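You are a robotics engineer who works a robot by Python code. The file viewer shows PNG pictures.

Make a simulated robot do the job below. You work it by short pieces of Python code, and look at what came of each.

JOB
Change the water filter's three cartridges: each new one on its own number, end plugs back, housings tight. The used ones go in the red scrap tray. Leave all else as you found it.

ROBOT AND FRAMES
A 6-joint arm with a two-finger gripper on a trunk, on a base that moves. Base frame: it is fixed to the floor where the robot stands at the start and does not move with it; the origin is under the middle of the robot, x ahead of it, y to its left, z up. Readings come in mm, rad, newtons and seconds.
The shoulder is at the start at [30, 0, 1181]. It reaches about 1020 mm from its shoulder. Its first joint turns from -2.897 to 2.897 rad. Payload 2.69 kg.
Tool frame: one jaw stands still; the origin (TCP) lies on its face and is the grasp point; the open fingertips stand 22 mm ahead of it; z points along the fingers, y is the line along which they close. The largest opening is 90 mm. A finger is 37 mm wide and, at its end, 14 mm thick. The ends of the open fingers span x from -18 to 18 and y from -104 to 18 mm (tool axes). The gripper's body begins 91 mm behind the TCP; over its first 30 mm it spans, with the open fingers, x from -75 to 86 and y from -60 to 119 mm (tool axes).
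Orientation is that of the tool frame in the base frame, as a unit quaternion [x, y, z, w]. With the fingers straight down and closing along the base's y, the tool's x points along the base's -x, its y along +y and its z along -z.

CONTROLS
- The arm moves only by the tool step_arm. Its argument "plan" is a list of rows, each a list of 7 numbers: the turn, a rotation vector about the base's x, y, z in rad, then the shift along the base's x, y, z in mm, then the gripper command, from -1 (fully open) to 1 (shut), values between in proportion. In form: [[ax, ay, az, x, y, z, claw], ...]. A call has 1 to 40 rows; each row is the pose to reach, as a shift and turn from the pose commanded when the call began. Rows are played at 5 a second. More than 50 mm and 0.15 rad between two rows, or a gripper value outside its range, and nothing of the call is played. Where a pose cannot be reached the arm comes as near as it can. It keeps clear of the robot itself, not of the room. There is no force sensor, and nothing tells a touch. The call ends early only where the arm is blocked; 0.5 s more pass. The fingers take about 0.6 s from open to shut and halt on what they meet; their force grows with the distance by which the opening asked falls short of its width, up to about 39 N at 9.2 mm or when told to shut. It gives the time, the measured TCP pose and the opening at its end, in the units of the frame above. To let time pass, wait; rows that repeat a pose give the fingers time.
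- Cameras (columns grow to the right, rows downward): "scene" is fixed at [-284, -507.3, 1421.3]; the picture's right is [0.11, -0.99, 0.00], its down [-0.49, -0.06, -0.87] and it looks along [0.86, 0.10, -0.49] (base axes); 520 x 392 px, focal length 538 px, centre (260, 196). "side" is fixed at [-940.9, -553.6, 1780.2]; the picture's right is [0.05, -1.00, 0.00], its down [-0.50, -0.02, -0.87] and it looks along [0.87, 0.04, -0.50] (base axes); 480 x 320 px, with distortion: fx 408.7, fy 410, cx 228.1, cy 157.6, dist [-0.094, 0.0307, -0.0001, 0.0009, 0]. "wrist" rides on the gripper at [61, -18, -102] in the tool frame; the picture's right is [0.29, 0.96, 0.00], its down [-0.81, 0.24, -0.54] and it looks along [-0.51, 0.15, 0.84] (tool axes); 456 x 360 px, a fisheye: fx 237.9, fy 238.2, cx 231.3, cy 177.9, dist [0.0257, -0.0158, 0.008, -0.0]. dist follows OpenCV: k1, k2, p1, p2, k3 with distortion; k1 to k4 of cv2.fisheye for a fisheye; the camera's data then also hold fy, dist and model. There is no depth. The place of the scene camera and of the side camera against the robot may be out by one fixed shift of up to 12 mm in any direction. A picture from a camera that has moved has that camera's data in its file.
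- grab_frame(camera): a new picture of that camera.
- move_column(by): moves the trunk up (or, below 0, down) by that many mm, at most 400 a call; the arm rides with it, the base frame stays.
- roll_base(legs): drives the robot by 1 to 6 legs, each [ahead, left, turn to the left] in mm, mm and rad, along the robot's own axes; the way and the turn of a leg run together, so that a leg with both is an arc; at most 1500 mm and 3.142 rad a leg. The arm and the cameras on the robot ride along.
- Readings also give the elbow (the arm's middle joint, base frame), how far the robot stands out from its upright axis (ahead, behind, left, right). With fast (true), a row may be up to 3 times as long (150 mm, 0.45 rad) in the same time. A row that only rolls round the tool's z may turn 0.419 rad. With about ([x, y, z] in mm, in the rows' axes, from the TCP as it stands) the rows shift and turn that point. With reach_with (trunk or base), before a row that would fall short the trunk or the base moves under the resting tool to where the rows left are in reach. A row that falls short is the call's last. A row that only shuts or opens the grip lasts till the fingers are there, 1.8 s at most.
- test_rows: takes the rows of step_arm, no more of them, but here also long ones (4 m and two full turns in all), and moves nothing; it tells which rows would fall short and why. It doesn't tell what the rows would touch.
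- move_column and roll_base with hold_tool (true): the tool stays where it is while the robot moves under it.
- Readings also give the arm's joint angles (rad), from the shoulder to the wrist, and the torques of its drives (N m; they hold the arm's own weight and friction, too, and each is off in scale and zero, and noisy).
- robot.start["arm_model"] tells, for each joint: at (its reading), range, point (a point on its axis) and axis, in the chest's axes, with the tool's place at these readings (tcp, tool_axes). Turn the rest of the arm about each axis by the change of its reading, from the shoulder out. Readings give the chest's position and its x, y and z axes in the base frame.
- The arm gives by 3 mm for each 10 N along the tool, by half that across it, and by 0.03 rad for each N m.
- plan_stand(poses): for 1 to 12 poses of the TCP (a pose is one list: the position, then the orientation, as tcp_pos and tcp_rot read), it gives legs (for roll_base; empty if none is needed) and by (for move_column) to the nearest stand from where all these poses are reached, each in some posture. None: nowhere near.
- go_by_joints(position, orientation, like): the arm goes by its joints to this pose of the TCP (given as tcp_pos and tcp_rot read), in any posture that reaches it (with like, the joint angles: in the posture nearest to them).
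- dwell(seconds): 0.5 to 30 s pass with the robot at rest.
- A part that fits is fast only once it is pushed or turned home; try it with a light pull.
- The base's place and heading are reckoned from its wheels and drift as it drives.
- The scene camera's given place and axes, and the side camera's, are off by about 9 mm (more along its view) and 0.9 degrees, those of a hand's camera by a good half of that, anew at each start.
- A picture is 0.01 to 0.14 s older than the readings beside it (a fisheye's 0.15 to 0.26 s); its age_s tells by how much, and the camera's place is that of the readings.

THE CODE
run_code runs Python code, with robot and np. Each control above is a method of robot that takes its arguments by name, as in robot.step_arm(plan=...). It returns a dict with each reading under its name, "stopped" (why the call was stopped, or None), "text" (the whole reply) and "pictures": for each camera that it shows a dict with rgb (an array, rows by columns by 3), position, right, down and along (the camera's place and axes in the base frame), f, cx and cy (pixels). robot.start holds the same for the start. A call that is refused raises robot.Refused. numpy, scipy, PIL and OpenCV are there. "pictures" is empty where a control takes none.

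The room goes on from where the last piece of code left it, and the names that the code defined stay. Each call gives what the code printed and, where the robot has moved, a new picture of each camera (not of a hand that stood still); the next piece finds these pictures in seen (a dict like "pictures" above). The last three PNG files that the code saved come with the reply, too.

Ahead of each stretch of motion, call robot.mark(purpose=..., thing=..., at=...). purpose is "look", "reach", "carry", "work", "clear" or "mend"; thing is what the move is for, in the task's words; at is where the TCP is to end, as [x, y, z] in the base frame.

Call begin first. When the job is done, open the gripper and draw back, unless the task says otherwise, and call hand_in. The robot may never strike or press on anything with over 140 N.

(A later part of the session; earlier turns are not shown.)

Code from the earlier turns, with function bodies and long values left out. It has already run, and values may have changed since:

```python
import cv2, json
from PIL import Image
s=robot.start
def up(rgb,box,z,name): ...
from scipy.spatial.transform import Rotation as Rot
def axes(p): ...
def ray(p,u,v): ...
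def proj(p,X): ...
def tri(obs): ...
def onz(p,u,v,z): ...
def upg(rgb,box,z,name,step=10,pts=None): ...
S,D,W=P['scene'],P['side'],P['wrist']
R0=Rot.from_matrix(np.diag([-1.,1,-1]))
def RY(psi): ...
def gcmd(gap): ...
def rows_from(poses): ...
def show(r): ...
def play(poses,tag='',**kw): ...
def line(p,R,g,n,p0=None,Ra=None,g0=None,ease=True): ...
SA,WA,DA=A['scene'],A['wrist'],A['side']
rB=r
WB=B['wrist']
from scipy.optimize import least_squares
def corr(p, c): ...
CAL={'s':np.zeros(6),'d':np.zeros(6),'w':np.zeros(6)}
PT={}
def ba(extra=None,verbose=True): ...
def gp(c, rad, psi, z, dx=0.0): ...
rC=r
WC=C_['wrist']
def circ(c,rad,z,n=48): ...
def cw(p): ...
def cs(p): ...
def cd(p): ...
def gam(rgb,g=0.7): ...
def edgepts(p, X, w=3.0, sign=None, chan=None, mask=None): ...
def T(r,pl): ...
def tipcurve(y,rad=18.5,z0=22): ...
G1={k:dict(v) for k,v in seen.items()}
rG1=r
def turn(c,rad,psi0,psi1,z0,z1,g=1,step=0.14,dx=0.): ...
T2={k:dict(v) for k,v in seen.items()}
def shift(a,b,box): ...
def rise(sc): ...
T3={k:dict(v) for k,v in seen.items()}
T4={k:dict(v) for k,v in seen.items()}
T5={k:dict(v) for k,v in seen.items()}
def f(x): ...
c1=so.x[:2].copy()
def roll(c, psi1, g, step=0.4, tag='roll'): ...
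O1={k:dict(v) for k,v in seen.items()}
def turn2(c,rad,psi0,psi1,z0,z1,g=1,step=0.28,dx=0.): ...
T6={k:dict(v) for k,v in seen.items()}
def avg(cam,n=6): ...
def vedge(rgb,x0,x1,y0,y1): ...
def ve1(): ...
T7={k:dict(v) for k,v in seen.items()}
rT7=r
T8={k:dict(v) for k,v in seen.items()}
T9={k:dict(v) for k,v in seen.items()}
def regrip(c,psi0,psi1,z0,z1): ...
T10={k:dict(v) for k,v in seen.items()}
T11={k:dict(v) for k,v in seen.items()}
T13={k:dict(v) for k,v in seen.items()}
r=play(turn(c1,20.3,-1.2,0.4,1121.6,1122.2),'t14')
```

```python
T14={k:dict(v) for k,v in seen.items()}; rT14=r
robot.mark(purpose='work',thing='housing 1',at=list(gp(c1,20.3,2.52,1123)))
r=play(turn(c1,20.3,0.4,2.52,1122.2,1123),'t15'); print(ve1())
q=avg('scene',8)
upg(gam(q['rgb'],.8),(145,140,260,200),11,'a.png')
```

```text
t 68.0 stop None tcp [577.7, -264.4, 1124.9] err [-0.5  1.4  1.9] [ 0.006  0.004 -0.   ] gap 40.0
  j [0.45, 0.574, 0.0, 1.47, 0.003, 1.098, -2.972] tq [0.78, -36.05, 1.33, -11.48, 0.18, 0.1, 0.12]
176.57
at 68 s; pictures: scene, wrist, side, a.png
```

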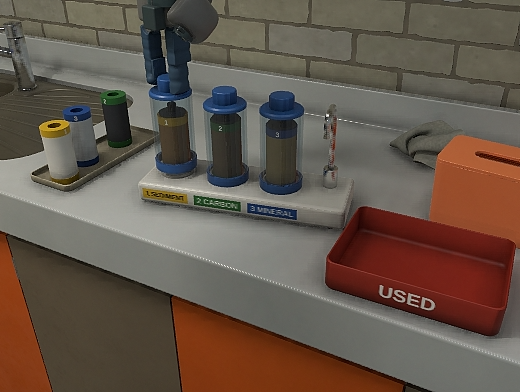

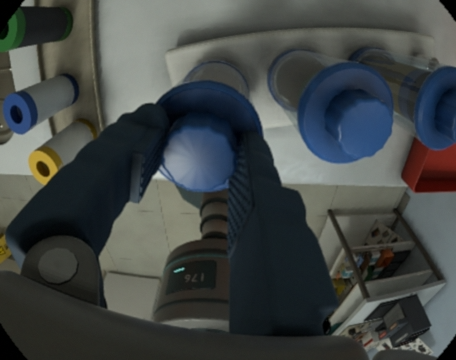

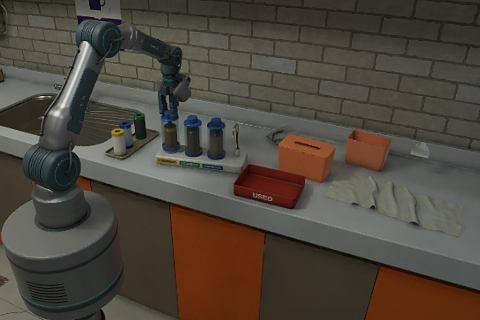

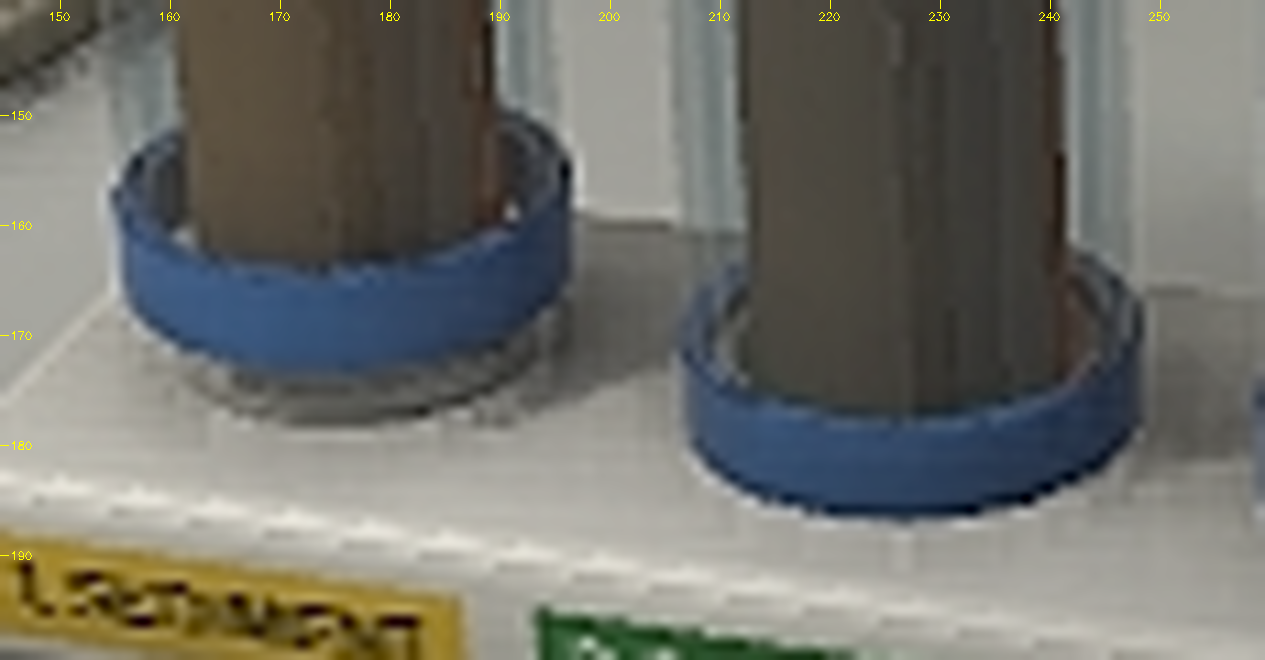

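```python
T15={k:dict(v) for k,v in seen.items()}; rT15=r
# finger mask for the wrist picture (gap about 40)
def fmask(gap):
    m=np.zeros((360,456),np.uint8)
    cv2.fillPoly(m,[np.array([[241,126],[262,130],[276,150],[286,183],[302,188],[312,230],[342,305],[340,360],[222,360],[223,170]])],1)
    sh=(gap-40)*1.95
    cv2.fillPoly(m,[np.array([[0,225],[20-sh*.5,180],[70-sh*.8,145-sh*.2],[115-sh,108-sh*.1],[150-sh,92],[174-sh,108],[172-sh,165],[145-sh*.8,208],[108,250],[110,305],[230,325],[456,320],[456,360],[0,360]]).astype(np.int32)],1)
    return m
views={'WA':(WA,90),'WB':(WB,77),'WC':(WC,62),'G1':(G1['wrist'],40),'T2':(T2['wrist'],40),'T3':(T3['wrist'],40),'T4':(T4['wrist'],40),'O1':(O1['wrist'],50),'T6':(T6['wrist'],40),'T7':(T7['wrist'],40),'T8':(T8['wrist'],40),'T10':(T10['wrist'],40),'T11':(T11['wrist'],40),'T13':(T13['wrist'],40),'T14':(T14['wrist'],40),'T15':(T15['wrist'],40)}
tiles=[]
def tile(p,c,pts,h=26,z=4,lab=''):
    u,v=proj(p,c)[0]
    if not(5<u<451 and 5<v<355): return None
    M=np.array([[z,0,-(u-h)*z],[0,z,-(v-h)*z]],float); im=cv2.warpAffine(gam(p['rgb']),M,(2*h*z,2*h*z),flags=cv2.INTER_CUBIC)
    for a,b in pts: cv2.circle(im,(int(round((a-u+h)*z)),int(round((b-v+h)*z))),0,(255,0,255),-1)
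    cv2.putText(im,lab,(2,12),0,.45,(255,255,255),1); return im
def sheet(tiles,name,w=7):
    tiles=[t for t in tiles if t is not None]
    while len(tiles)%w: tiles.append(tiles[0]*0)
    Image.fromarray(np.vstack([np.hstack(tiles[i:i+w]) for i in range(0,len(tiles),w)])).save(name)
for vn,(p,g) in views.items():
    for k in('yel','blue','green'):
        c=PT[k]; q=cw(p); u,v=proj(q,c)[0]
        if 5<u<451 and 5<v<355 and not fmask(g)[int(v),int(u)]:
            tiles.append(tile(q,c,proj(q,np.vstack([circ(c,11,c[2],24),circ(c,27.3,c[2])])),lab=vn+' '+k))
sheet(tiles,'a.png')
for uv in [(0,188),(100,221),(200,254),(300,287),(400,321)]: print(onz(cs(SA),*uv,903))
pts=np.vstack([circ([470,-200],39,903),circ([700,-270],39,903)])
upg(SA['rgb'],(0,100,360,320),4,'b.png',20,pts=proj(cs(SA),pts))
```

```text
[548.9  91.1 903. ]
[ 457.8 -141.6  903. ]
[ 382.9 -333.   903. ]
[ 320.3 -493.1  903. ]
[ 265.2 -628.9  903. ]
at 68 s; pictures: a.png, b.png
```

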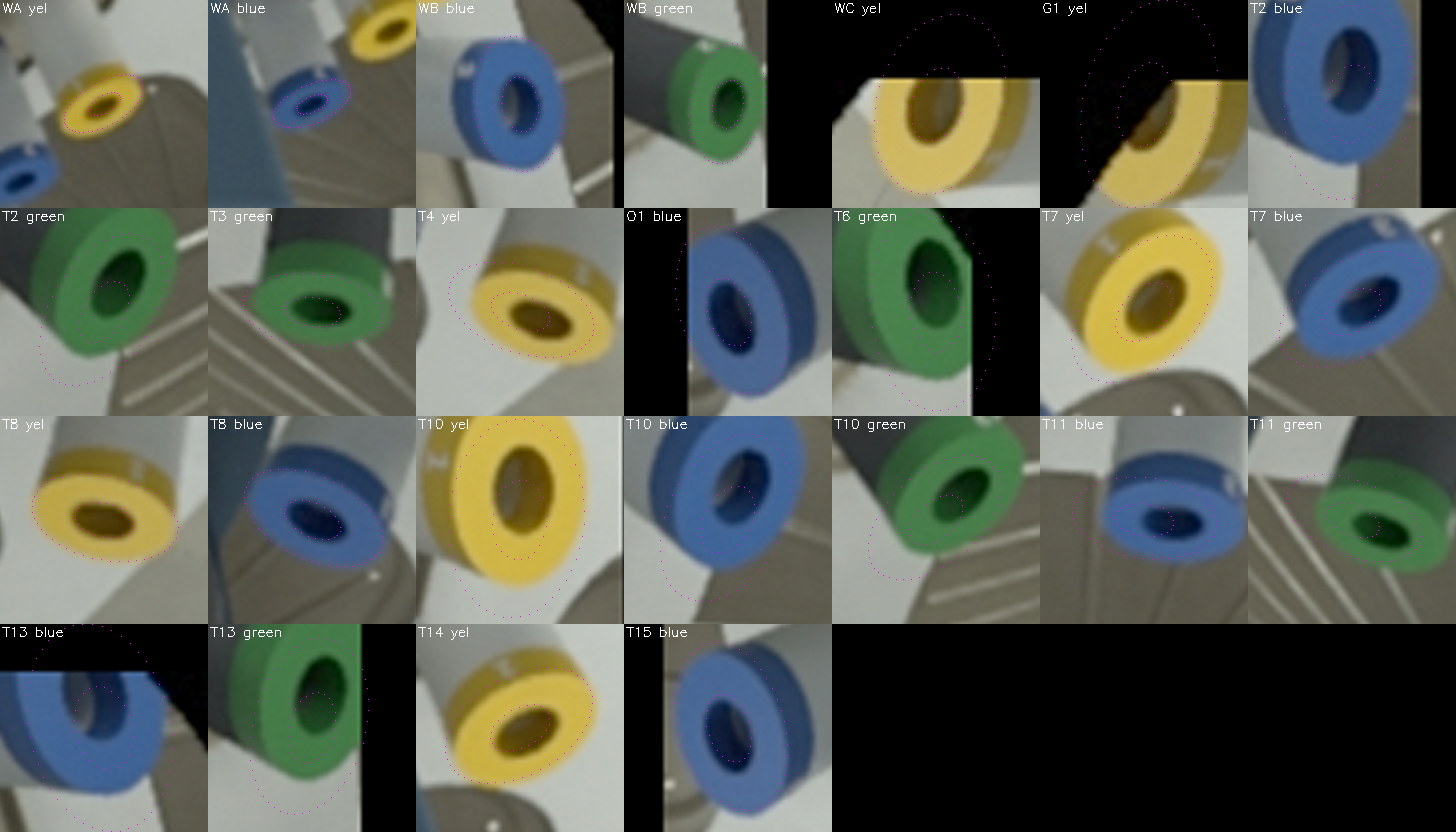

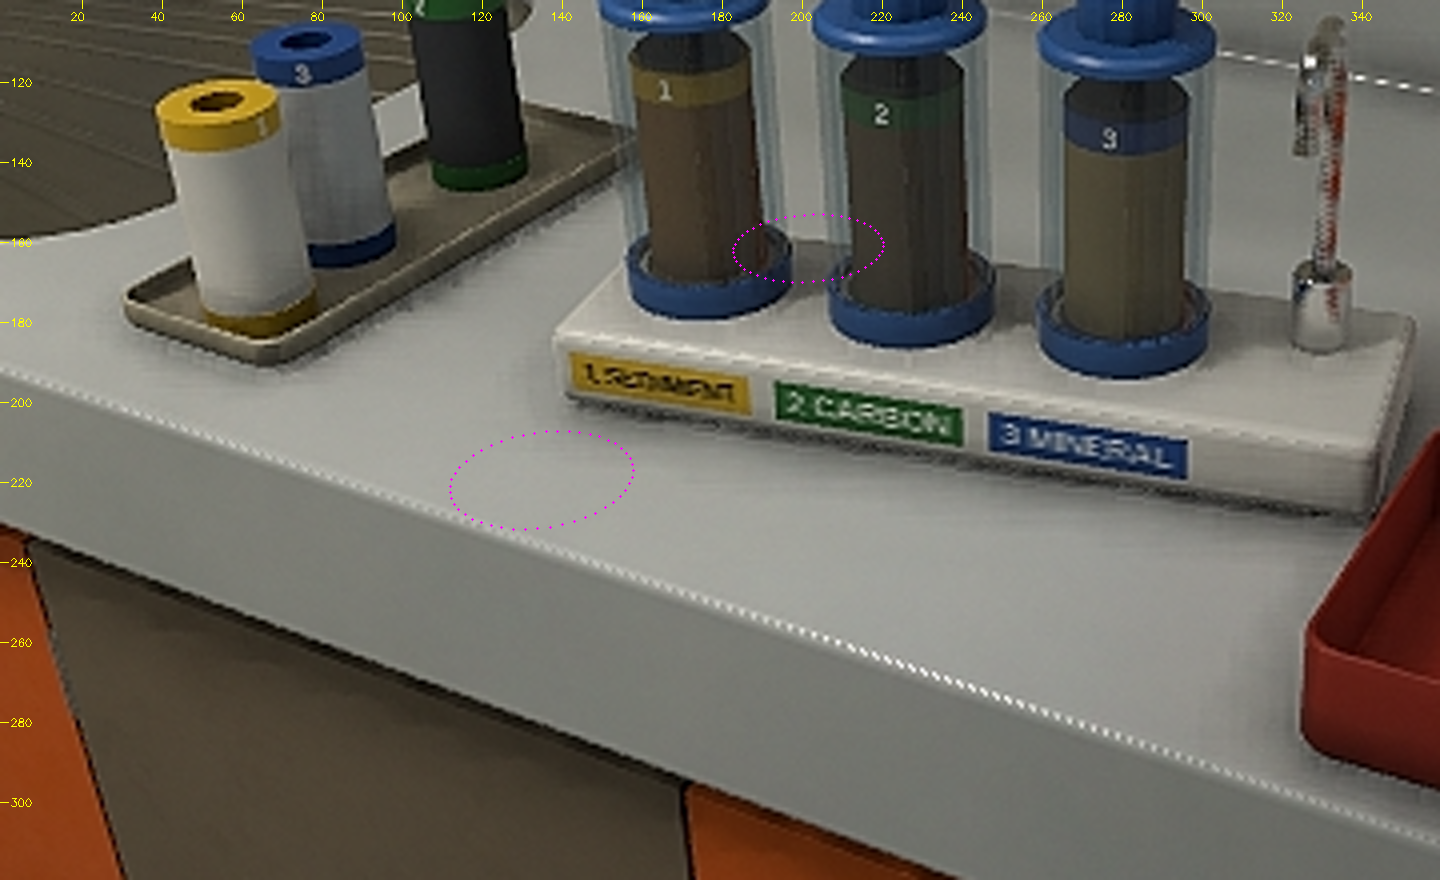

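```python
import time
def path(keys,acc=14.,vmax=42.,wmax=0.145):
    # keys: dicts c=(x,y), z, psi, rad, g, v (speed limit of the leg that ends here, mm a row), b (corner blend, mm)
    K=[];prev=None
    for k in keys:
        d=dict(prev) if prev else {'dx':0.}; d['v']=vmax; d['b']=0; d.update(k); K.append(d); prev=d
    Q=np.array([[k['c'][0],k['c'][1],k['z'],k['psi'],k['rad'],k['g'],k['dx']] for k in K],float)
    L=[max(np.linalg.norm((Q[i+1]-Q[i])[[0,1,2,4]]),abs(Q[i+1,3]-Q[i,3])*60,1e-3) for i in range(len(K)-1)]
    pts=[Q[0]];vs=[K[1]['v']];cur=Q[0]
    for i in range(1,len(K)):
        b=K[i]['b'] if i<len(K)-1 else 0
        if b>0:
            fa=min(b/L[i-1],.5 if i>1 else .9);fb=min(b/L[i],.5 if i<len(K)-2 else .9); a_=Q[i]+(Q[i-1]-Q[i])*fa; b_=Q[i]+(Q[i+1]-Q[i])*fb
        else: a_=Q[i]
        for t in np.linspace(0,1,61)[1:]: pts.append(cur+(a_-cur)*t); vs.append(K[i]['v'])
        cur=a_
        if b>0:
            for t in np.linspace(0,1,61)[1:]: pts.append((1-t)**2*a_+2*t*(1-t)*Q[i]+t*t*b_); vs.append(K[i]['v']*(1-t)+K[i+1]['v']*t)
            cur=b_
    pts=np.array(pts);vs=np.array(vs,float)
    X=np.array([gp(p[:2],p[4],p[3],p[2],p[6]) for p in pts])
    ds=np.maximum(np.linalg.norm(np.diff(X,axis=0),axis=1),1e-6); dp=np.abs(np.diff(pts[:,3]))
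    ds=np.maximum(ds,dp*60)
    v=np.minimum(vs[1:],wmax*ds/np.maximum(dp,1e-9)); v[ds<1e-5]=1e3
    u=0
    for i in range(len(v)): u=min(v[i],np.sqrt(u*u+2*acc*ds[i])); v[i]=max(u,.5)
    u=0
    for i in range(len(v))[::-1]: u=min(v[i],np.sqrt(u*u+2*acc*ds[i])); v[i]=max(u,.5)
    t=np.concatenate([[0],np.cumsum(ds/v)]); n=int(np.ceil(t[-1])); out=[]
    for j in range(1,n+1):
        p=[np.interp(t[-1]*j/n,t,pts[:,m]) for m in range(7)]
        out.append((gp(p[:2],p[4],p[3],p[2],p[6]),RY(p[3]),float(p[5])))
    path.last=K[-1]
    return out
cur={'c':c1,'z':1123,'psi':2.52,'rad':20.3,'g':1,'dx':0.}
def go(keys,tag='',extra=None,test=True,**kw):
    global cur
    a=path([cur]+keys,**kw); last={k:path.last[k] for k in('c','z','psi','rad','g','dx')}
    if extra is not None:
        a+=[(a[-1][0],a[-1][1],g) for g in extra]; last['g']=extra[-1]
    if test:
        tx=robot.test_rows(plan=[[float(x) for x in row] for row in rows_from(a[:40])])['text']
        if 'every row' not in tx: print(tx); raise Exception('reach')
    print(len(a),'rows'); r=play(a,tag)
    if not r['stopped']: cur=last
    return r
def snap(n=3):
    time.sleep(.45); return {c:avg(c,n) for c in('wrist','scene')}
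park1=np.array([432.,-390.])
robot.mark(purpose='carry',thing='housing 1',at=list(gp(park1,20.3,1.2,1075)))
r=go([{'z':1140,'v':14},{'z':1275,'b':18,'v':36},{'c':(500,-285),'z':1275,'psi':1.95,'b':50},{'c':park1,'z':1200,'psi':1.3,'b':50},{'z':1095,'psi':1.2},{'z':1076,'v':10}],'park1')
H1=snap()
```

```text
19 rows
t 72.1 stop None tcp [411.8, -380.1, 1075.0] err [-1.3  2.5 -1. ] [0.005 0.003 0.003] gap 40.0
  j [0.785, 0.48, 0.0, 1.777, 0.003, 0.888, -1.99] tq [0.8, -31.98, 1.29, -11.03, 0.28, 0.17, -0.06]
at 72 s; pictures: scene, wrist, side
```

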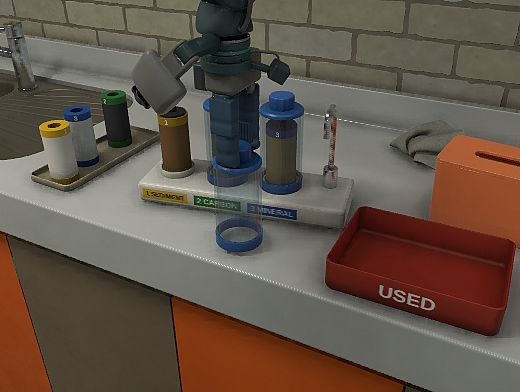

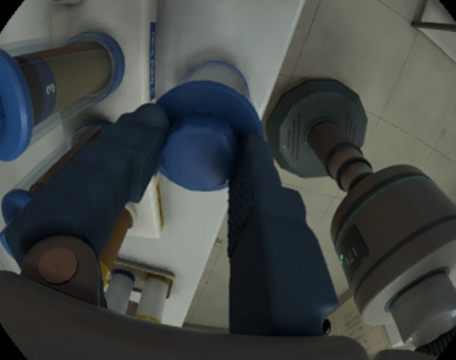

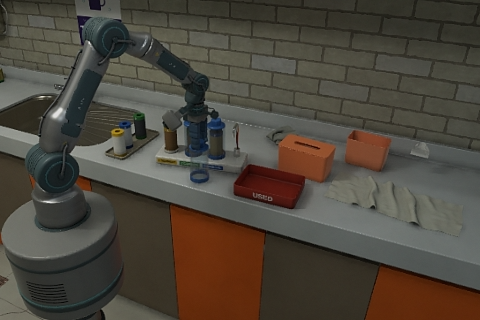

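```python
r=go([{'z':1072,'v':4}],'down')
H2=snap()
upg(np.hstack([H1['scene']['rgb'][215:265,205:275],H2['scene']['rgb'][215:265,205:275]]),(0,0,140,50),9,'a.png')
```

```text
2 rows
t 73.0 stop None tcp [412.6, -381.4, 1072.1] err [-0.5  1.2  0.1] [0.005 0.003 0.003] gap 40.0
  j [0.785, 0.485, 0.0, 1.777, 0.003, 0.883, -1.99] tq [0.88, -31.36, 1.26, -10.6, 0.26, 0.06, -0.01]
at 73 s; pictures: scene, wrist, side, a.png
```

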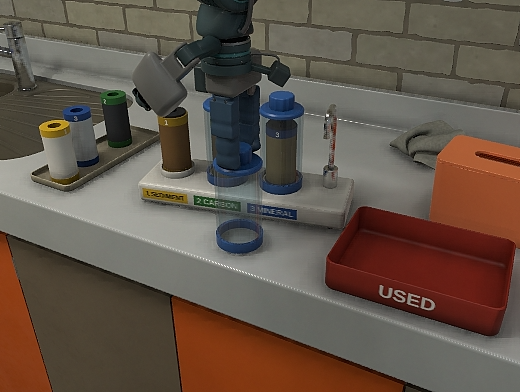

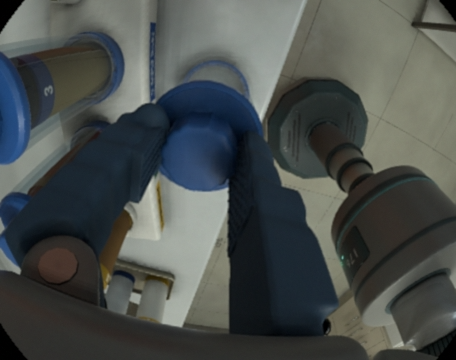

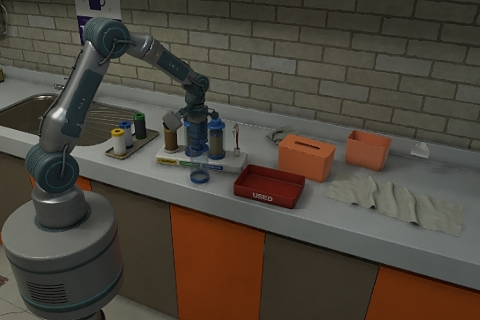

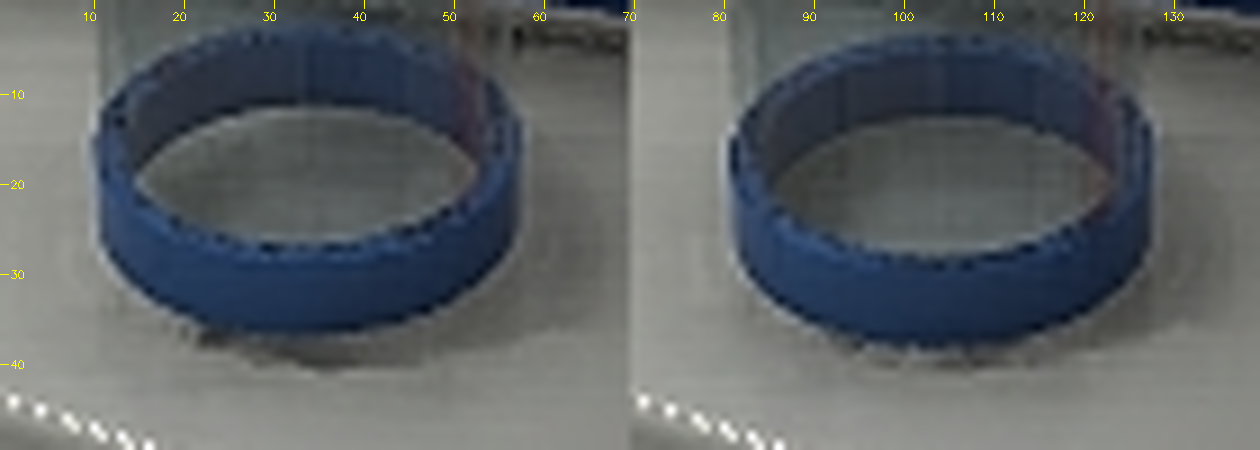

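```python
r=go([{'z':1069,'v':4}],'down')
H3=snap()
upg(np.hstack([H2['scene']['rgb'][215:265,205:275],H3['scene']['rgb'][215:265,205:275]]),(0,0,140,50),9,'a.png')
print([vedge(h['scene']['rgb'],230,246,247,259) for h in(H1,H2,H3)])
```

```text
1 rows
t 73.5 stop None tcp [412.7, -381.1, 1070.0] err [-0.4  1.5  1. ] [0.005 0.003 0.003] gap 40.0
  j [0.787, 0.49, 0.0, 1.778, 0.003, 0.876, -1.991] tq [0.61, -31.79, 0.33, -10.93, 0.24, 0.07, -0.05]
[np.float64(251.96), np.float64(253.07), np.float64(253.69)]
at 73 s; pictures: scene, wrist, side, a.png
```

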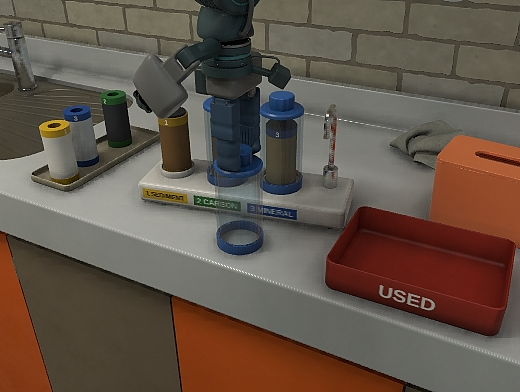

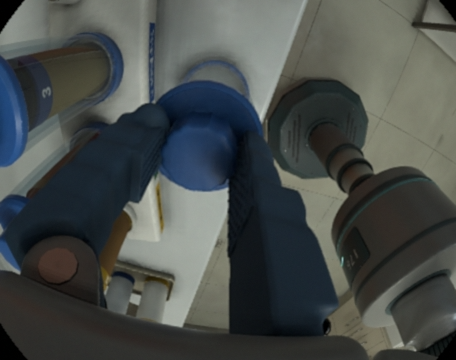

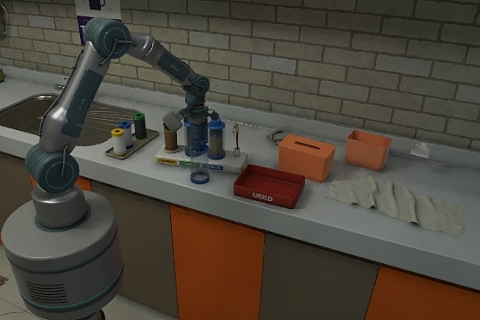

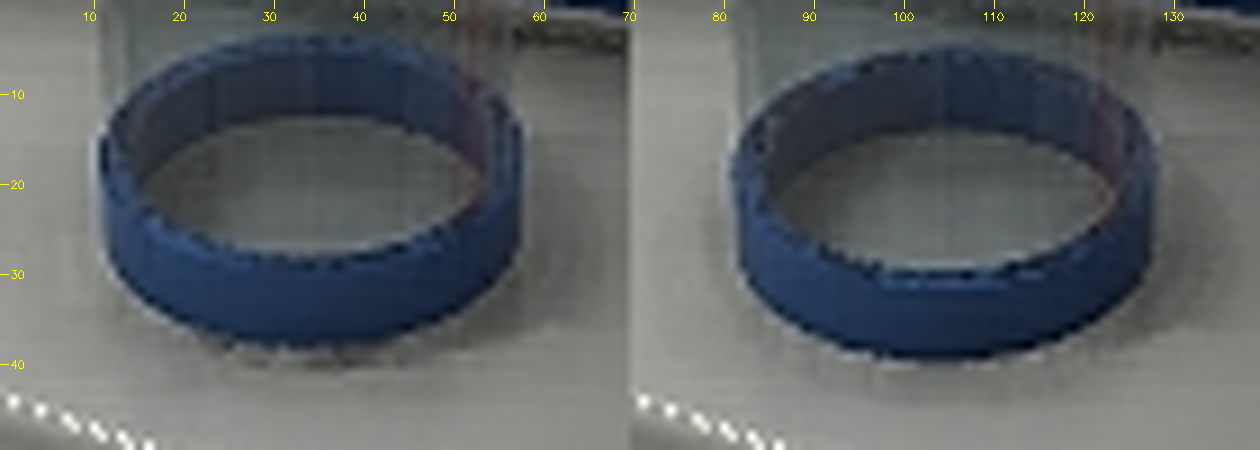

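```python
robot.mark(purpose='clear',thing='housing 1',at=list(gp(park1,24,1.2,1110)))
r=go([{'z':1067.8,'v':4}],'rel',extra=[gcmd(52)])
zpark=1067.8
robot.mark(purpose='reach',thing='end plug 1',at=list(gp(c1,11,0.62,1085)))
r=go([{'rad':24,'z':1071,'v':6,'b':2},{'z':1100,'v':25,'b':10},{'z':1160,'b':35},{'c':(c1[0]-30,c1[1]-15),'z':1160,'psi':0.7,'rad':16,'g':gcmd(40),'b':30},{'c':c1,'z':1125,'psi':0.62,'rad':15,'v':25}],'hoverplug')
HP1=snap()
```

```text
2 rows
t 74.1 stop None tcp [411.9, -381.5, 1069.4] err [-1.2  1.1  1.6] [-0.001  0.002  0.004] gap 52.4
  j [0.784, 0.49, 0.0, 1.784, -0.003, 0.867, -1.983] tq [0.6, -29.91, 1.38, -10.71, 0.38, 0.07, 0.07]
11 rows
t 76.9 stop None tcp [581.4, -235.6, 1125.8] err [0.  1.5 0.8] [ 0.001 -0.004  0.006] gap 39.8
  j [0.405, 0.548, 0.0, 1.511, 0.002, 1.079, -1.03] tq [0.83, -33.46, 1.24, -11.58, 0.38, 0.13, -0.02]
at 77 s; pictures: scene, wrist, side
```

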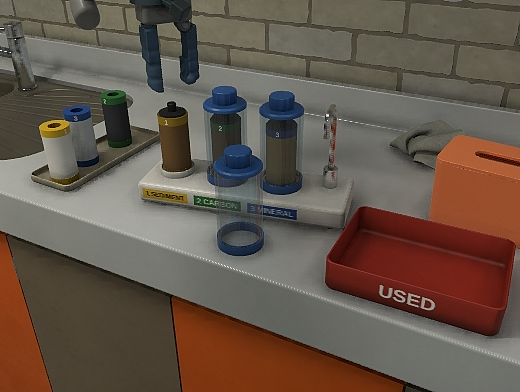

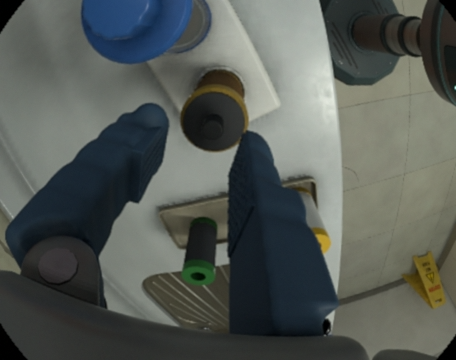

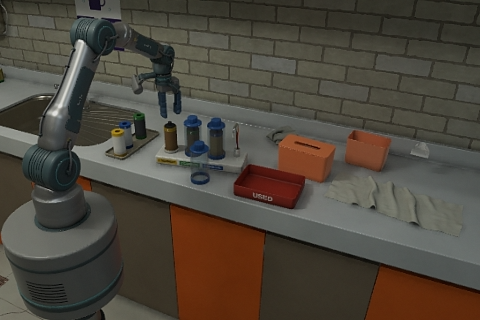

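```python
rHP1=r
HP1=snap(8)
k1=PT['k1']
pts=np.vstack([circ(k1,8,1072,24),circ(k1,26,1056),circ(k1,27.3,1053),circ(k1,33,953),circ(k1,33,940)])
upg(gam(HP1['scene']['rgb'],.6),(145,85,205,185),10,'a.png',pts=proj(cs(HP1['scene']),pts))
upg(gam(HP1['wrist']['rgb'],.55),(170,55,260,160),10,'b.png',pts=proj(cw(HP1['wrist']),pts))
```

```text
at 77 s; pictures: a.png, b.png
```

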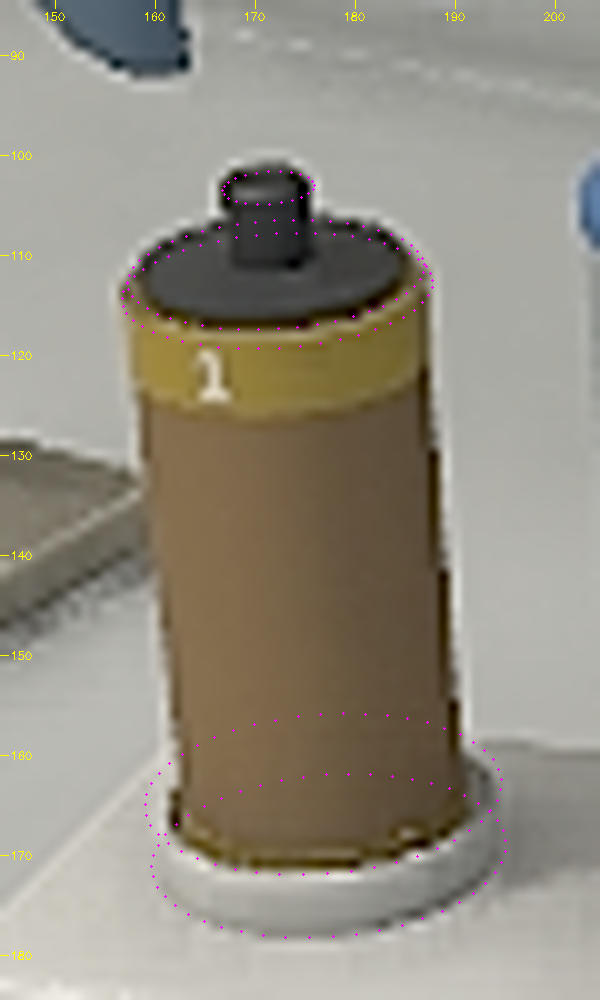

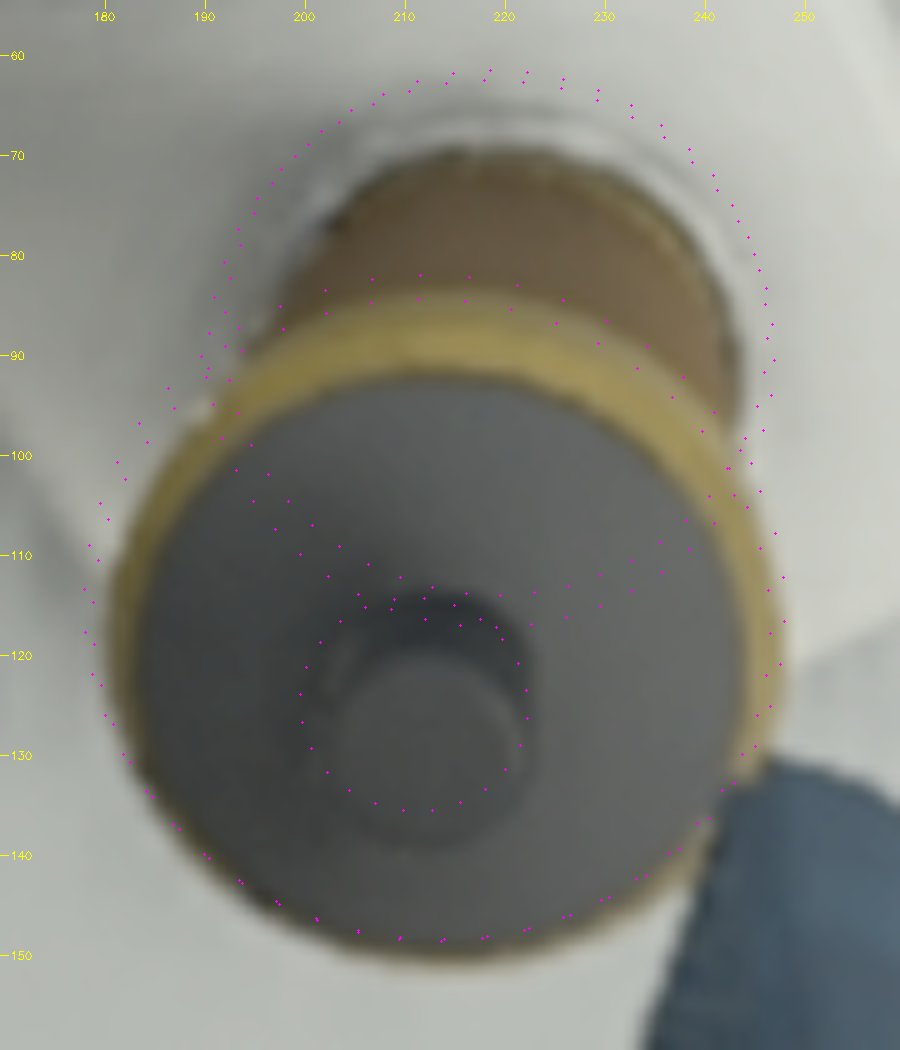

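```python
def rays(p,uv):
    K=np.array([[p['f'],0,p['cx']],[0,p.get('fy',p['f']),p['cy']],[0,0,1.]]); uv=np.array(uv,float).reshape(-1,1,2)
    if p.get('model')=='fisheye': n=cv2.fisheye.undistortPoints(uv,K,np.array(p['dist'],float))[:,0]
    else: n=(uv[:,0]-[p['cx'],p['cy']])/p['f']
    d=np.c_[n,np.ones(len(n))]; return d/np.linalg.norm(d,axis=1)[:,None]
def gradmag(p,uv,nrm):
    im=cv2.GaussianBlur(p['rgb'].astype(np.float32),(0,0),.6)
    def S_(q): q=q.astype(np.float32); return cv2.remap(im,q[None,:,0],q[None,:,1],cv2.INTER_LINEAR)[0]
    return np.linalg.norm(S_(uv+nrm)-S_(uv-nrm),axis=1)
def okmask(uv,gap):
    m=fmask(gap) if gap else np.zeros((360,456),np.uint8); ok=(uv[:,0]>3)&(uv[:,0]<452)&(uv[:,1]>3)&(uv[:,1]<356)&(np.hypot(uv[:,0]-231,uv[:,1]-178)<248)
    ii=np.clip(uv.astype(int),0,[455,359]); return ok&(m[ii[:,1],ii[:,0]]==0)
def coarse(p,curves,gap,rng=10):
    uvs=[proj(p,X) for X in curves]; ns=[]
    for uv in uvs:
        t=np.roll(uv,-1,0)-np.roll(uv,1,0); t/=np.linalg.norm(t,axis=1)[:,None]; ns.append(np.c_[t[:,1],-t[:,0]])
    uv=np.vstack(uvs);n=np.vstack(ns); im=cv2.GaussianBlur(p['rgb'].astype(np.float32),(0,0),.7); best=(-1,None)
    def S_(q): q=q.astype(np.float32); return cv2.remap(im,q[None,:,0],q[None,:,1],cv2.INTER_LINEAR)[0]
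    m=fmask(gap)
    for du in np.arange(-rng,rng+.1,1):
        for dv_ in np.arange(-rng,rng+.1,1):
            q=uv+[du,dv_]; ii=np.clip(q.astype(int),0,[455,359]); ok=(q[:,0]>3)&(q[:,0]<452)&(q[:,1]>3)&(m[ii[:,1],ii[:,0]]==0)&(np.hypot(q[:,0]-231,q[:,1]-178)<248)
            sc=np.sqrt(np.linalg.norm(S_(q+n)-S_(q-n),axis=1))[ok].sum()
            if sc>best[0]: best=(sc,(du,dv_))
    return best[1]
def shifted(p,d): q=dict(p); q['cx']=p['cx']+d[0]; q['cy']=p['cy']+d[1]; return q
views['HP1']=(HP1['wrist'],40); views['T5']=(T5['wrist'],40); views['T9']=(T9['wrist'],40)
EO=[];tiles=[]
for vn,(p,g) in views.items():
    for k in('yel','blue','green'):
        c=PT[k]; q=cw(p); u,v=proj(q,c)[0]
        if 5<u<451 and 5<v<355 and not fmask(g)[int(v),int(u)] and np.hypot(u-231,v-178)<240:
            cur_=[circ(c,10.5,c[2],24),circ(c,27,c[2])]
            d=coarse(q,cur_,g); q2=shifted(q,d); allp=[]
            for nm,X in zip(('hole','rim'),cur_):
                e=edgepts(q2,X,w=1.8); ok=okmask(e[:,:2],g)&(e[:,4]>10)
                if ok.sum()>5: EO.append((vn,k,nm,rays(p,e[ok,:2]))); allp+=list(e[ok,:2])
            tiles.append(tile(q2,c,allp,lab=vn+' '+k))
sheet(tiles,'a.png')
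```

```text
at 77 s; pictures: a.png
```

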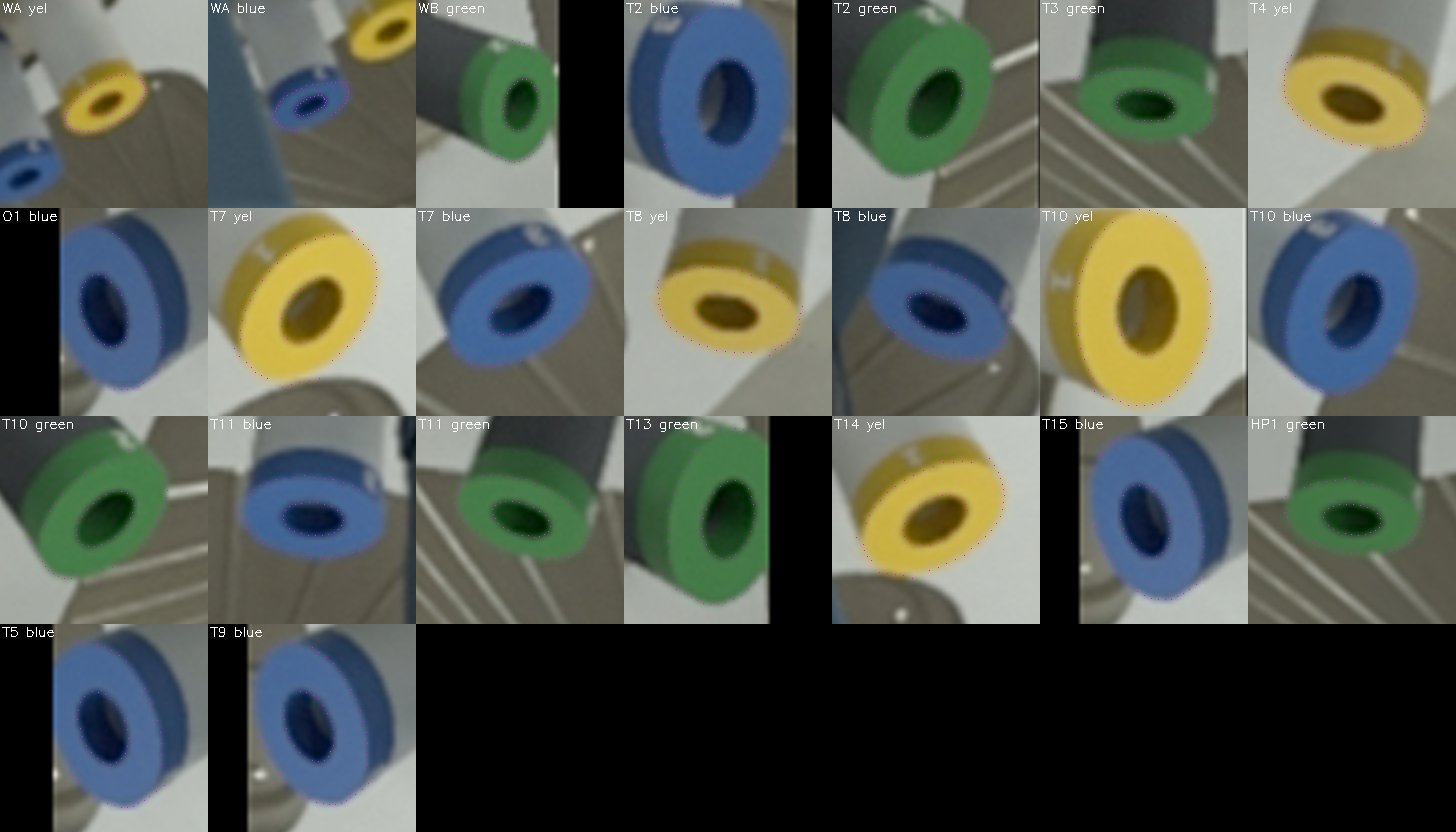

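```python
def torus_sil(p,c,z,Rt=37.2,rho=4.5,n=72):
    t=np.linspace(0,2*np.pi,n,endpoint=False); e=np.c_[np.cos(t),np.sin(t),0*t]; X=np.array([c[0],c[1],z])+(Rt-rho)*e
    tg=np.c_[-np.sin(t),np.cos(t),0*t]; d=X-p['position']; nn=np.cross(tg,d); nn/=np.linalg.norm(nn,axis=1)[:,None]; nn*=np.sign((nn*e).sum(1))[:,None]
    return X+rho*nn
ang={'WA':0,'WB':0,'WC':0,'G1':0,'T2':2,'T3':3.5,'T4':4.6,'O1':5.4,'T5':5.4,'T6':6.64,'T7':8.14,'T8':9.64,'T9':10.64,'T10':12.79,'T11':14.39,'T13':17.46,'T14':19.06}
bl=lambda im:(im[...,2]-im[...,0])/(im.sum(-1)+30)*300
EC=[];tiles=[]
for vn,(p,g) in views.items():
    for k in('k1','k2','k3'):
        if k=='k1' and vn not in ang: continue
        c=PT[k]; z=1081+(0.353*ang[vn] if k=='k1' else 0); q=cw(p); X=torus_sil(q,c,z); uv=proj(q,X)
        if okmask(uv,g).sum()<22: continue
        cc=np.array([c[0],c[1],z])
        if np.degrees(np.arccos((q['position'][2]-z)/np.linalg.norm(q['position']-cc)))>62: continue
        pb=dict(q); b_=bl(p['rgb'].astype(np.float32)); pb['rgb']=np.repeat(b_[...,None],3,2)
        d=coarse(pb,[X],g,7); q2=shifted(q,d)
        e=edgepts(q2,X,w=2.2,chan=bl); ok=okmask(e[:,:2],g)&(e[:,4]>14)
        e2=edgepts(q2,X,w=2.2); ok&=(np.linalg.norm(e2[:,:2]-e[:,:2],axis=1)<1.2)&(e2[:,4]>12)
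        if ok.sum()<10: continue
        EC.append((vn,k,'cap',rays(p,e2[ok,:2])))
        t_=tile(q2,cc,e2[ok,:2],h=60,z=2,lab=vn+' '+k)
        if t_ is not None: tiles.append(t_)
sheet(tiles,'a.png',6)
```

```text
at 77 s; pictures: a.png
```

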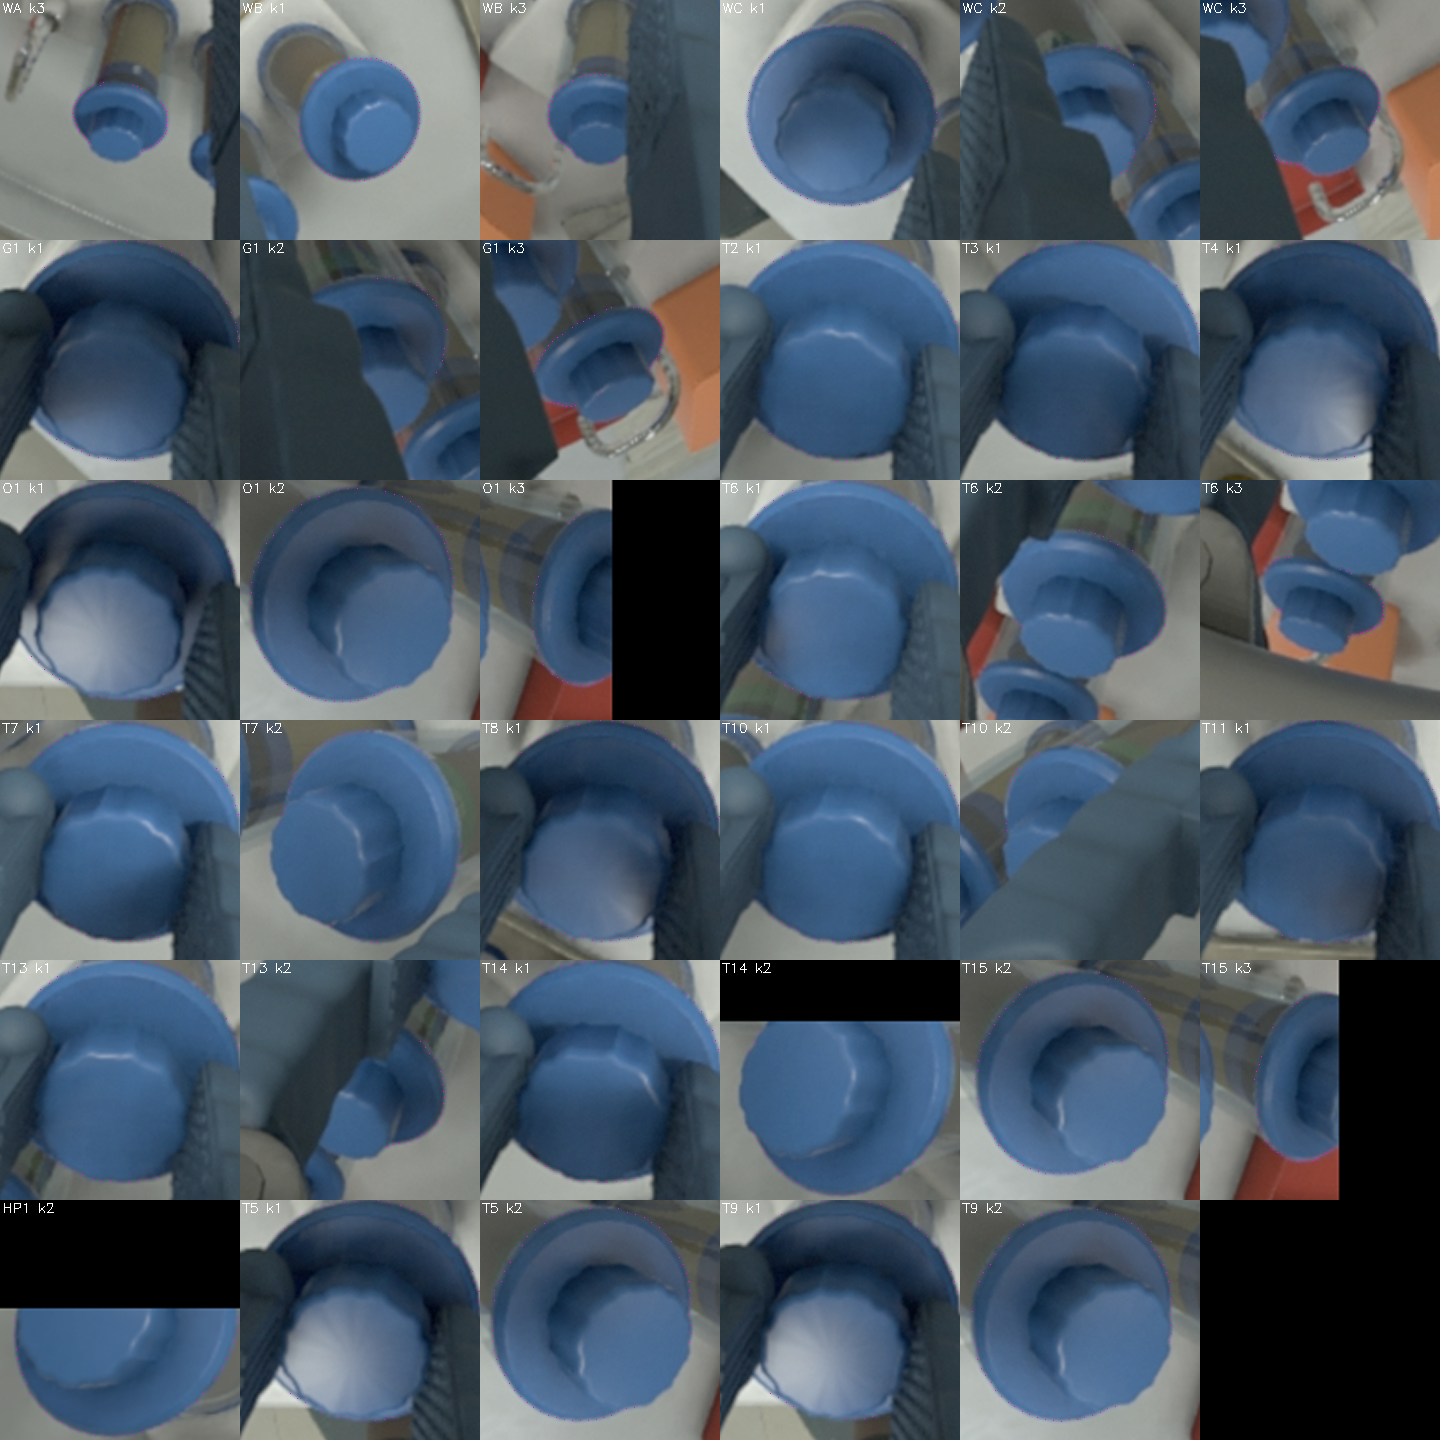

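```python
Ms=[];Os=[]
for p,rr in[(W,s),(WB,rB),(WC,rC),(G1['wrist'],rG1),(T7['wrist'],rT7),(HP1['wrist'],rHP1)]:
    Rt=Rot.from_quat(rr['tcp_rot']).as_matrix(); Ms.append(axes(p)@Rt); Os.append(Rt.T@(p['position']-np.array(rr['tcp_pos'])))
print(np.round(Os,1)); Mc=Rot.from_matrix(np.array(Ms)).mean().as_matrix(); Oc=np.mean(Os,0)
def toolpose(p):
    Rt=axes(p).T@Mc; U,_,Vt=np.linalg.svd(Rt); Rt=U@Vt; return p['position']-Rt@Oc,Rt
def camof(p,cal,dn=np.zeros(6),lag=0.,lagc=None):
    t,Rt=toolpose(p); Rt=Rot.from_rotvec(dn[:3]).as_matrix()@Rt; t=t+dn[3:]
    if lag:
        Q=Rot.from_rotvec([0,0,lag]).as_matrix(); cc=np.array([lagc[0],lagc[1],0]); t=cc+Q@(t-cc); Rt=Q@Rt
    q=dict(p); q['right'],q['down'],q['along']=Mc@Rt.T; q['position']=t+Rt@Oc; return corr(q,cal)
def res_circ(q,d,c,z,rad):
    D=d@axes(q); o=q['position']; s_=(z-o[2])/D[:,2]; X=o+D*s_[:,None]; e=X[:,:2]-np.array(c[:2]); rr=np.linalg.norm(e,axis=1)
    tg=np.c_[-e[:,1],e[:,0],0*rr]/rr[:,None]; n=np.cross(tg,D); n/=np.linalg.norm(n,axis=1)[:,None]
    return (rr-rad)*np.abs((n[:,:2]*e).sum(1)/rr)/s_*q['f']
def res_tor(q,d,c,z,Rt,rho):
    D=d@axes(q); o=q['position']; C3=np.array([c[0],c[1],z]); s_=(z-o[2])/D[:,2]
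    for it in range(6):
        X=o+D*s_[:,None]; e=X-C3; e[:,2]=0; Y=C3+e/np.linalg.norm(e,axis=1)[:,None]*(Rt-rho); s_=((Y-o)*D).sum(1)
    X=o+D*s_[:,None]; return (np.linalg.norm(X-Y,axis=1)-rho)/s_*q['f']
vn_=sorted({e[0] for e in EO+EC})
EC2=[e for e in EC if len(e[3])>=16]
ks=['k1','k2','k3','yel','blue','green']
x0=np.concatenate([CAL['w'],*[PT[k][:2] for k in ks],[1081,37.2,4.5,1014,10.5,27],np.zeros(7*len(vn_))])
def unp(x): return x[:6],{k:x[6+2*i:8+2*i] for i,k in enumerate(ks)},x[18:24],{v:x[24+7*i:31+7*i] for i,v in enumerate(vn_)}
def resE(x,rep=False):
    cal,cs_,(zc,Rt,rho,zt,rh,rr),pv=unp(x); out=[]
    cams={v:camof(views[v][0],cal,pv[v][:6],pv[v][6],cs_['k1']) for v in vn_}
    for v,k,nm,d in EO:
        e=res_circ(cams[v],d,cs_[k],zt,rh if nm=='hole' else rr); out.append(e/.6)
    for v,k,nm,d in EC2:
        e=res_tor(cams[v],d,cs_[k],zc+(0.353*ang[v] if k=='k1' else 0),Rt,rho); out.append(e/.6)
        if rep and np.abs(np.median(e))>.5: print(v,k,np.median(e).round(2))
    if rep: print('rms px',np.sqrt(np.mean(np.concatenate(out)**2))*.6)
    out+=[cal[:3]/.007,cal[3:]/3.5,[(rho-4.5)/.5]]
    for v in vn_:
        ld=v[0]=='T'
        out+=[pv[v][:3]/(.005 if ld else .003),pv[v][3:6]/.7,[pv[v][6]/(.05 if ld else .002)]]
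    return np.concatenate(out)
solE=least_squares(resE,x0,loss='soft_l1',x_scale='jac',max_nfev=40)
resE(solE.x,True); cal,cs_,geo,pv=unp(solE.x); sd=np.sqrt(np.diag(np.linalg.inv(solE.jac.T@solE.jac)))
print('cal',cal.round(4),sd[:6].round(4)); print({k:v.round(1) for k,v in cs_.items()},sd[6:18].round(1)); print(geo.round(2),sd[18:24].round(2))
for v in vn_: print(v,pv[v][:3].round(3),pv[v][3:6].round(1),pv[v][6].round(3))
```

```text
[[  60.2  -18.7 -102.7]
 [  60.7  -19.  -103.6]
 [  59.7  -18.9 -103.4]
 [  61.6  -18.2 -103.8]
 [  60.7  -18.8 -103.7]
 [  60.6  -16.9 -103.9]]
rms px 0.414315672547017
cal [-2.1000e-03  3.5000e-03  1.4000e-03 -1.8279e+00 -1.3096e+00 -1.0654e+00] [1.5000e-03 2.3000e-03 3.4000e-03 3.6970e-01 2.0633e+00 3.1675e+00]
{'k1': array([ 589.6, -248.4]), 'k2': array([ 573., -347.]), 'k3': array([ 555.9, -445.2]), 'yel': array([604.4, -10.1]), 'blue': array([684.5, -19.9]), 'green': array([783.1, -61. ])} [0.2 0.2 0.4 0.4 0.8 0.7 1.  1.2 1.1 1.2 1.3 1.2]
[1079.27   37.38    6.28 1010.37   11.9    27.39] [3.81 0.13 0.25 3.92 0.08 0.13]
G1 [ 0.001  0.    -0.001] [0.5 0.  1. ] -0.0
HP1 [-0.003  0.001  0.002] [-0.3 -1.3  0.2] 0.001
O1 [-0.002  0.001  0.   ] [ 0.8  0.3 -0.6] 0.0
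T10 [-0.001  0.    -0.   ] [-0.3 -0.2  0.1] -0.045
T11 [-0.    -0.001 -0.001] [-0.2 -0.1 -0.4] -0.038
T13 [-0.008 -0.01  -0.   ] [-0.5 -0.4 -1.2] -0.035
T14 [-0.    -0.002 -0.001] [-0.3 -1.4 -0.9] -0.008
T15 [-0.002  0.007  0.   ] [-0.4 -0.2 -0.7] -0.008
T2 [-0.     0.003 -0.001] [-0.3  0.4  0.6] -0.041
T3 [0.002 0.007 0.001] [1.4 0.6 1.3] -0.008
T4 [-0.001 -0.002 -0.   ] [ 0.3 -0.   0.3] -0.033
T5 [-0.002  0.    -0.   ] [0.7 0.7 0.3] -0.018
T6 [-0.003 -0.001  0.   ] [-0.  -0.5  0.3] -0.029
T7 [-0.001  0.002 -0.001] [-0.3  0.7 -0.5] -0.029
T8 [0.001 0.002 0.   ] [-0.6  0.9 -0.6] -0.005
T9 [-0.001  0.005  0.   ] [-1.  -0.1 -0.4] -0.039
WA [-0.004 -0.001  0.004] [0.2 0.6 0.2] 0.0
WB [-0.     0.005 -0.001] [ 1.4 -0.5  1.4] 0.0
WC [-0.003 -0.001 -0.002] [ 0.3 -0.2  0. ] -0.001
at 77 s; pictures: none, as the robot has not moved
```

```python
solE=least_squares(lambda x:np.r_[resE(x),(x[18]+x[20]-1088.5)/.1],solE.x,loss='soft_l1',x_scale='jac',max_nfev=30)
cal,cs_,geo,pv=unp(solE.x); CW=cal.copy(); XY={k:v.copy() for k,v in cs_.items()}
print(cal.round(4),{k:v.round(1) for k,v in XY.items()},geo.round(2))
def wcam(p,r=None):
    # calibrated wrist camera; with r, the picture's and the reading's noisy poses are averaged
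    if r is None: return camof(p,CW)
    t,Rt=toolpose(p); dn=np.r_[.5*(Rot.from_quat(r['tcp_rot'])*Rot.from_matrix(Rt).inv()).as_rotvec(),.5*(np.array(r['tcp_pos'])-t)]
    return camof(p,CW,dn)
def tcam(p):
    # the camera in the tool frame, drawn as a hand at the origin with fingers down and yaw 0
    q=dict(p); Rt=R0.as_matrix(); q['right'],q['down'],q['along']=Mc@Rt.T; q['position']=Rt@Oc; return corr(q,CW)
def fitc(q,c,z,rad,gap,free='xy',w=2.5,arc=None,thr=10,chan=None,its=3,n=72,rng=0):
    x=np.array([c[0],c[1],z,rad],float); idx=['xyzr'.index(f) for f in free]
    for it in range(its):
        X=circ(x[:2],x[3],x[2],n); q2=shifted(q,coarse(q,[X],gap,rng)) if(rng and it==0) else q
        e=edgepts(q2,X,w=w if it==0 else 1.6,chan=chan); ok=(okmask(e[:,:2],gap) if q.get('model')=='fisheye' else np.ones(n,bool))&(e[:,4]>thr)
        if arc is not None: ok&=arc(np.degrees(np.linspace(0,2*np.pi,n,endpoint=False)),e)
        d=rays(q,e[ok,:2])
        def f(y):
            xx=x.copy();xx[idx]=y; return res_circ(q,d,xx[:2],xx[2],xx[3])
        so=least_squares(f,x[idx],loss='soft_l1',f_scale=.4); x[idx]=so.x
    print('  fit',x.round(2),'n',ok.sum(),'med',np.median(np.abs(so.fun)).round(2)); return x,e[ok,:2]
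q=camof(HP1['wrist'],CW,pv['HP1'][:6])
yl=lambda im:(im[...,0]-im[...,2])
xf,e1=fitc(q,XY['k1'],1060,24.5,40,'xyr',chan=None,rng=4)
xf2,e1=fitc(q,XY['k1'],1060,24.5,40,'zr',rng=4)
pts=np.vstack([e1,proj(q,np.vstack([circ(XY['k1'],27.4,xf2[2]-2),circ(XY['k1'],8,xf2[2]+15,24),circ(XY['k1'],8,xf2[2],24),circ(XY['k1'],33,956)]))])
upg(gam(HP1['wrist']['rgb'],.55),(170,55,260,160),10,'b.png',pts=pts)
```

```text
[-2.1000e-03  3.6000e-03  1.3000e-03 -1.8341e+00  2.5880e-01 -3.4840e+00] {'k1': array([ 589.6, -248.4]), 'k2': array([ 573., -347.]), 'k3': array([ 555.9, -445.1]), 'yel': array([604.4, -10.2]), 'blue': array([684.5, -20. ]), 'green': array([783., -61.])} [1082.21   37.37    6.29 1013.34   11.89   27.38]
  fit [ 589.83 -249.38 1060.     24.66] n 60 med 0.27
  fit [ 589.6  -248.44 1059.19   24.66] n 53 med 0.32
at 77 s; pictures: b.png
```

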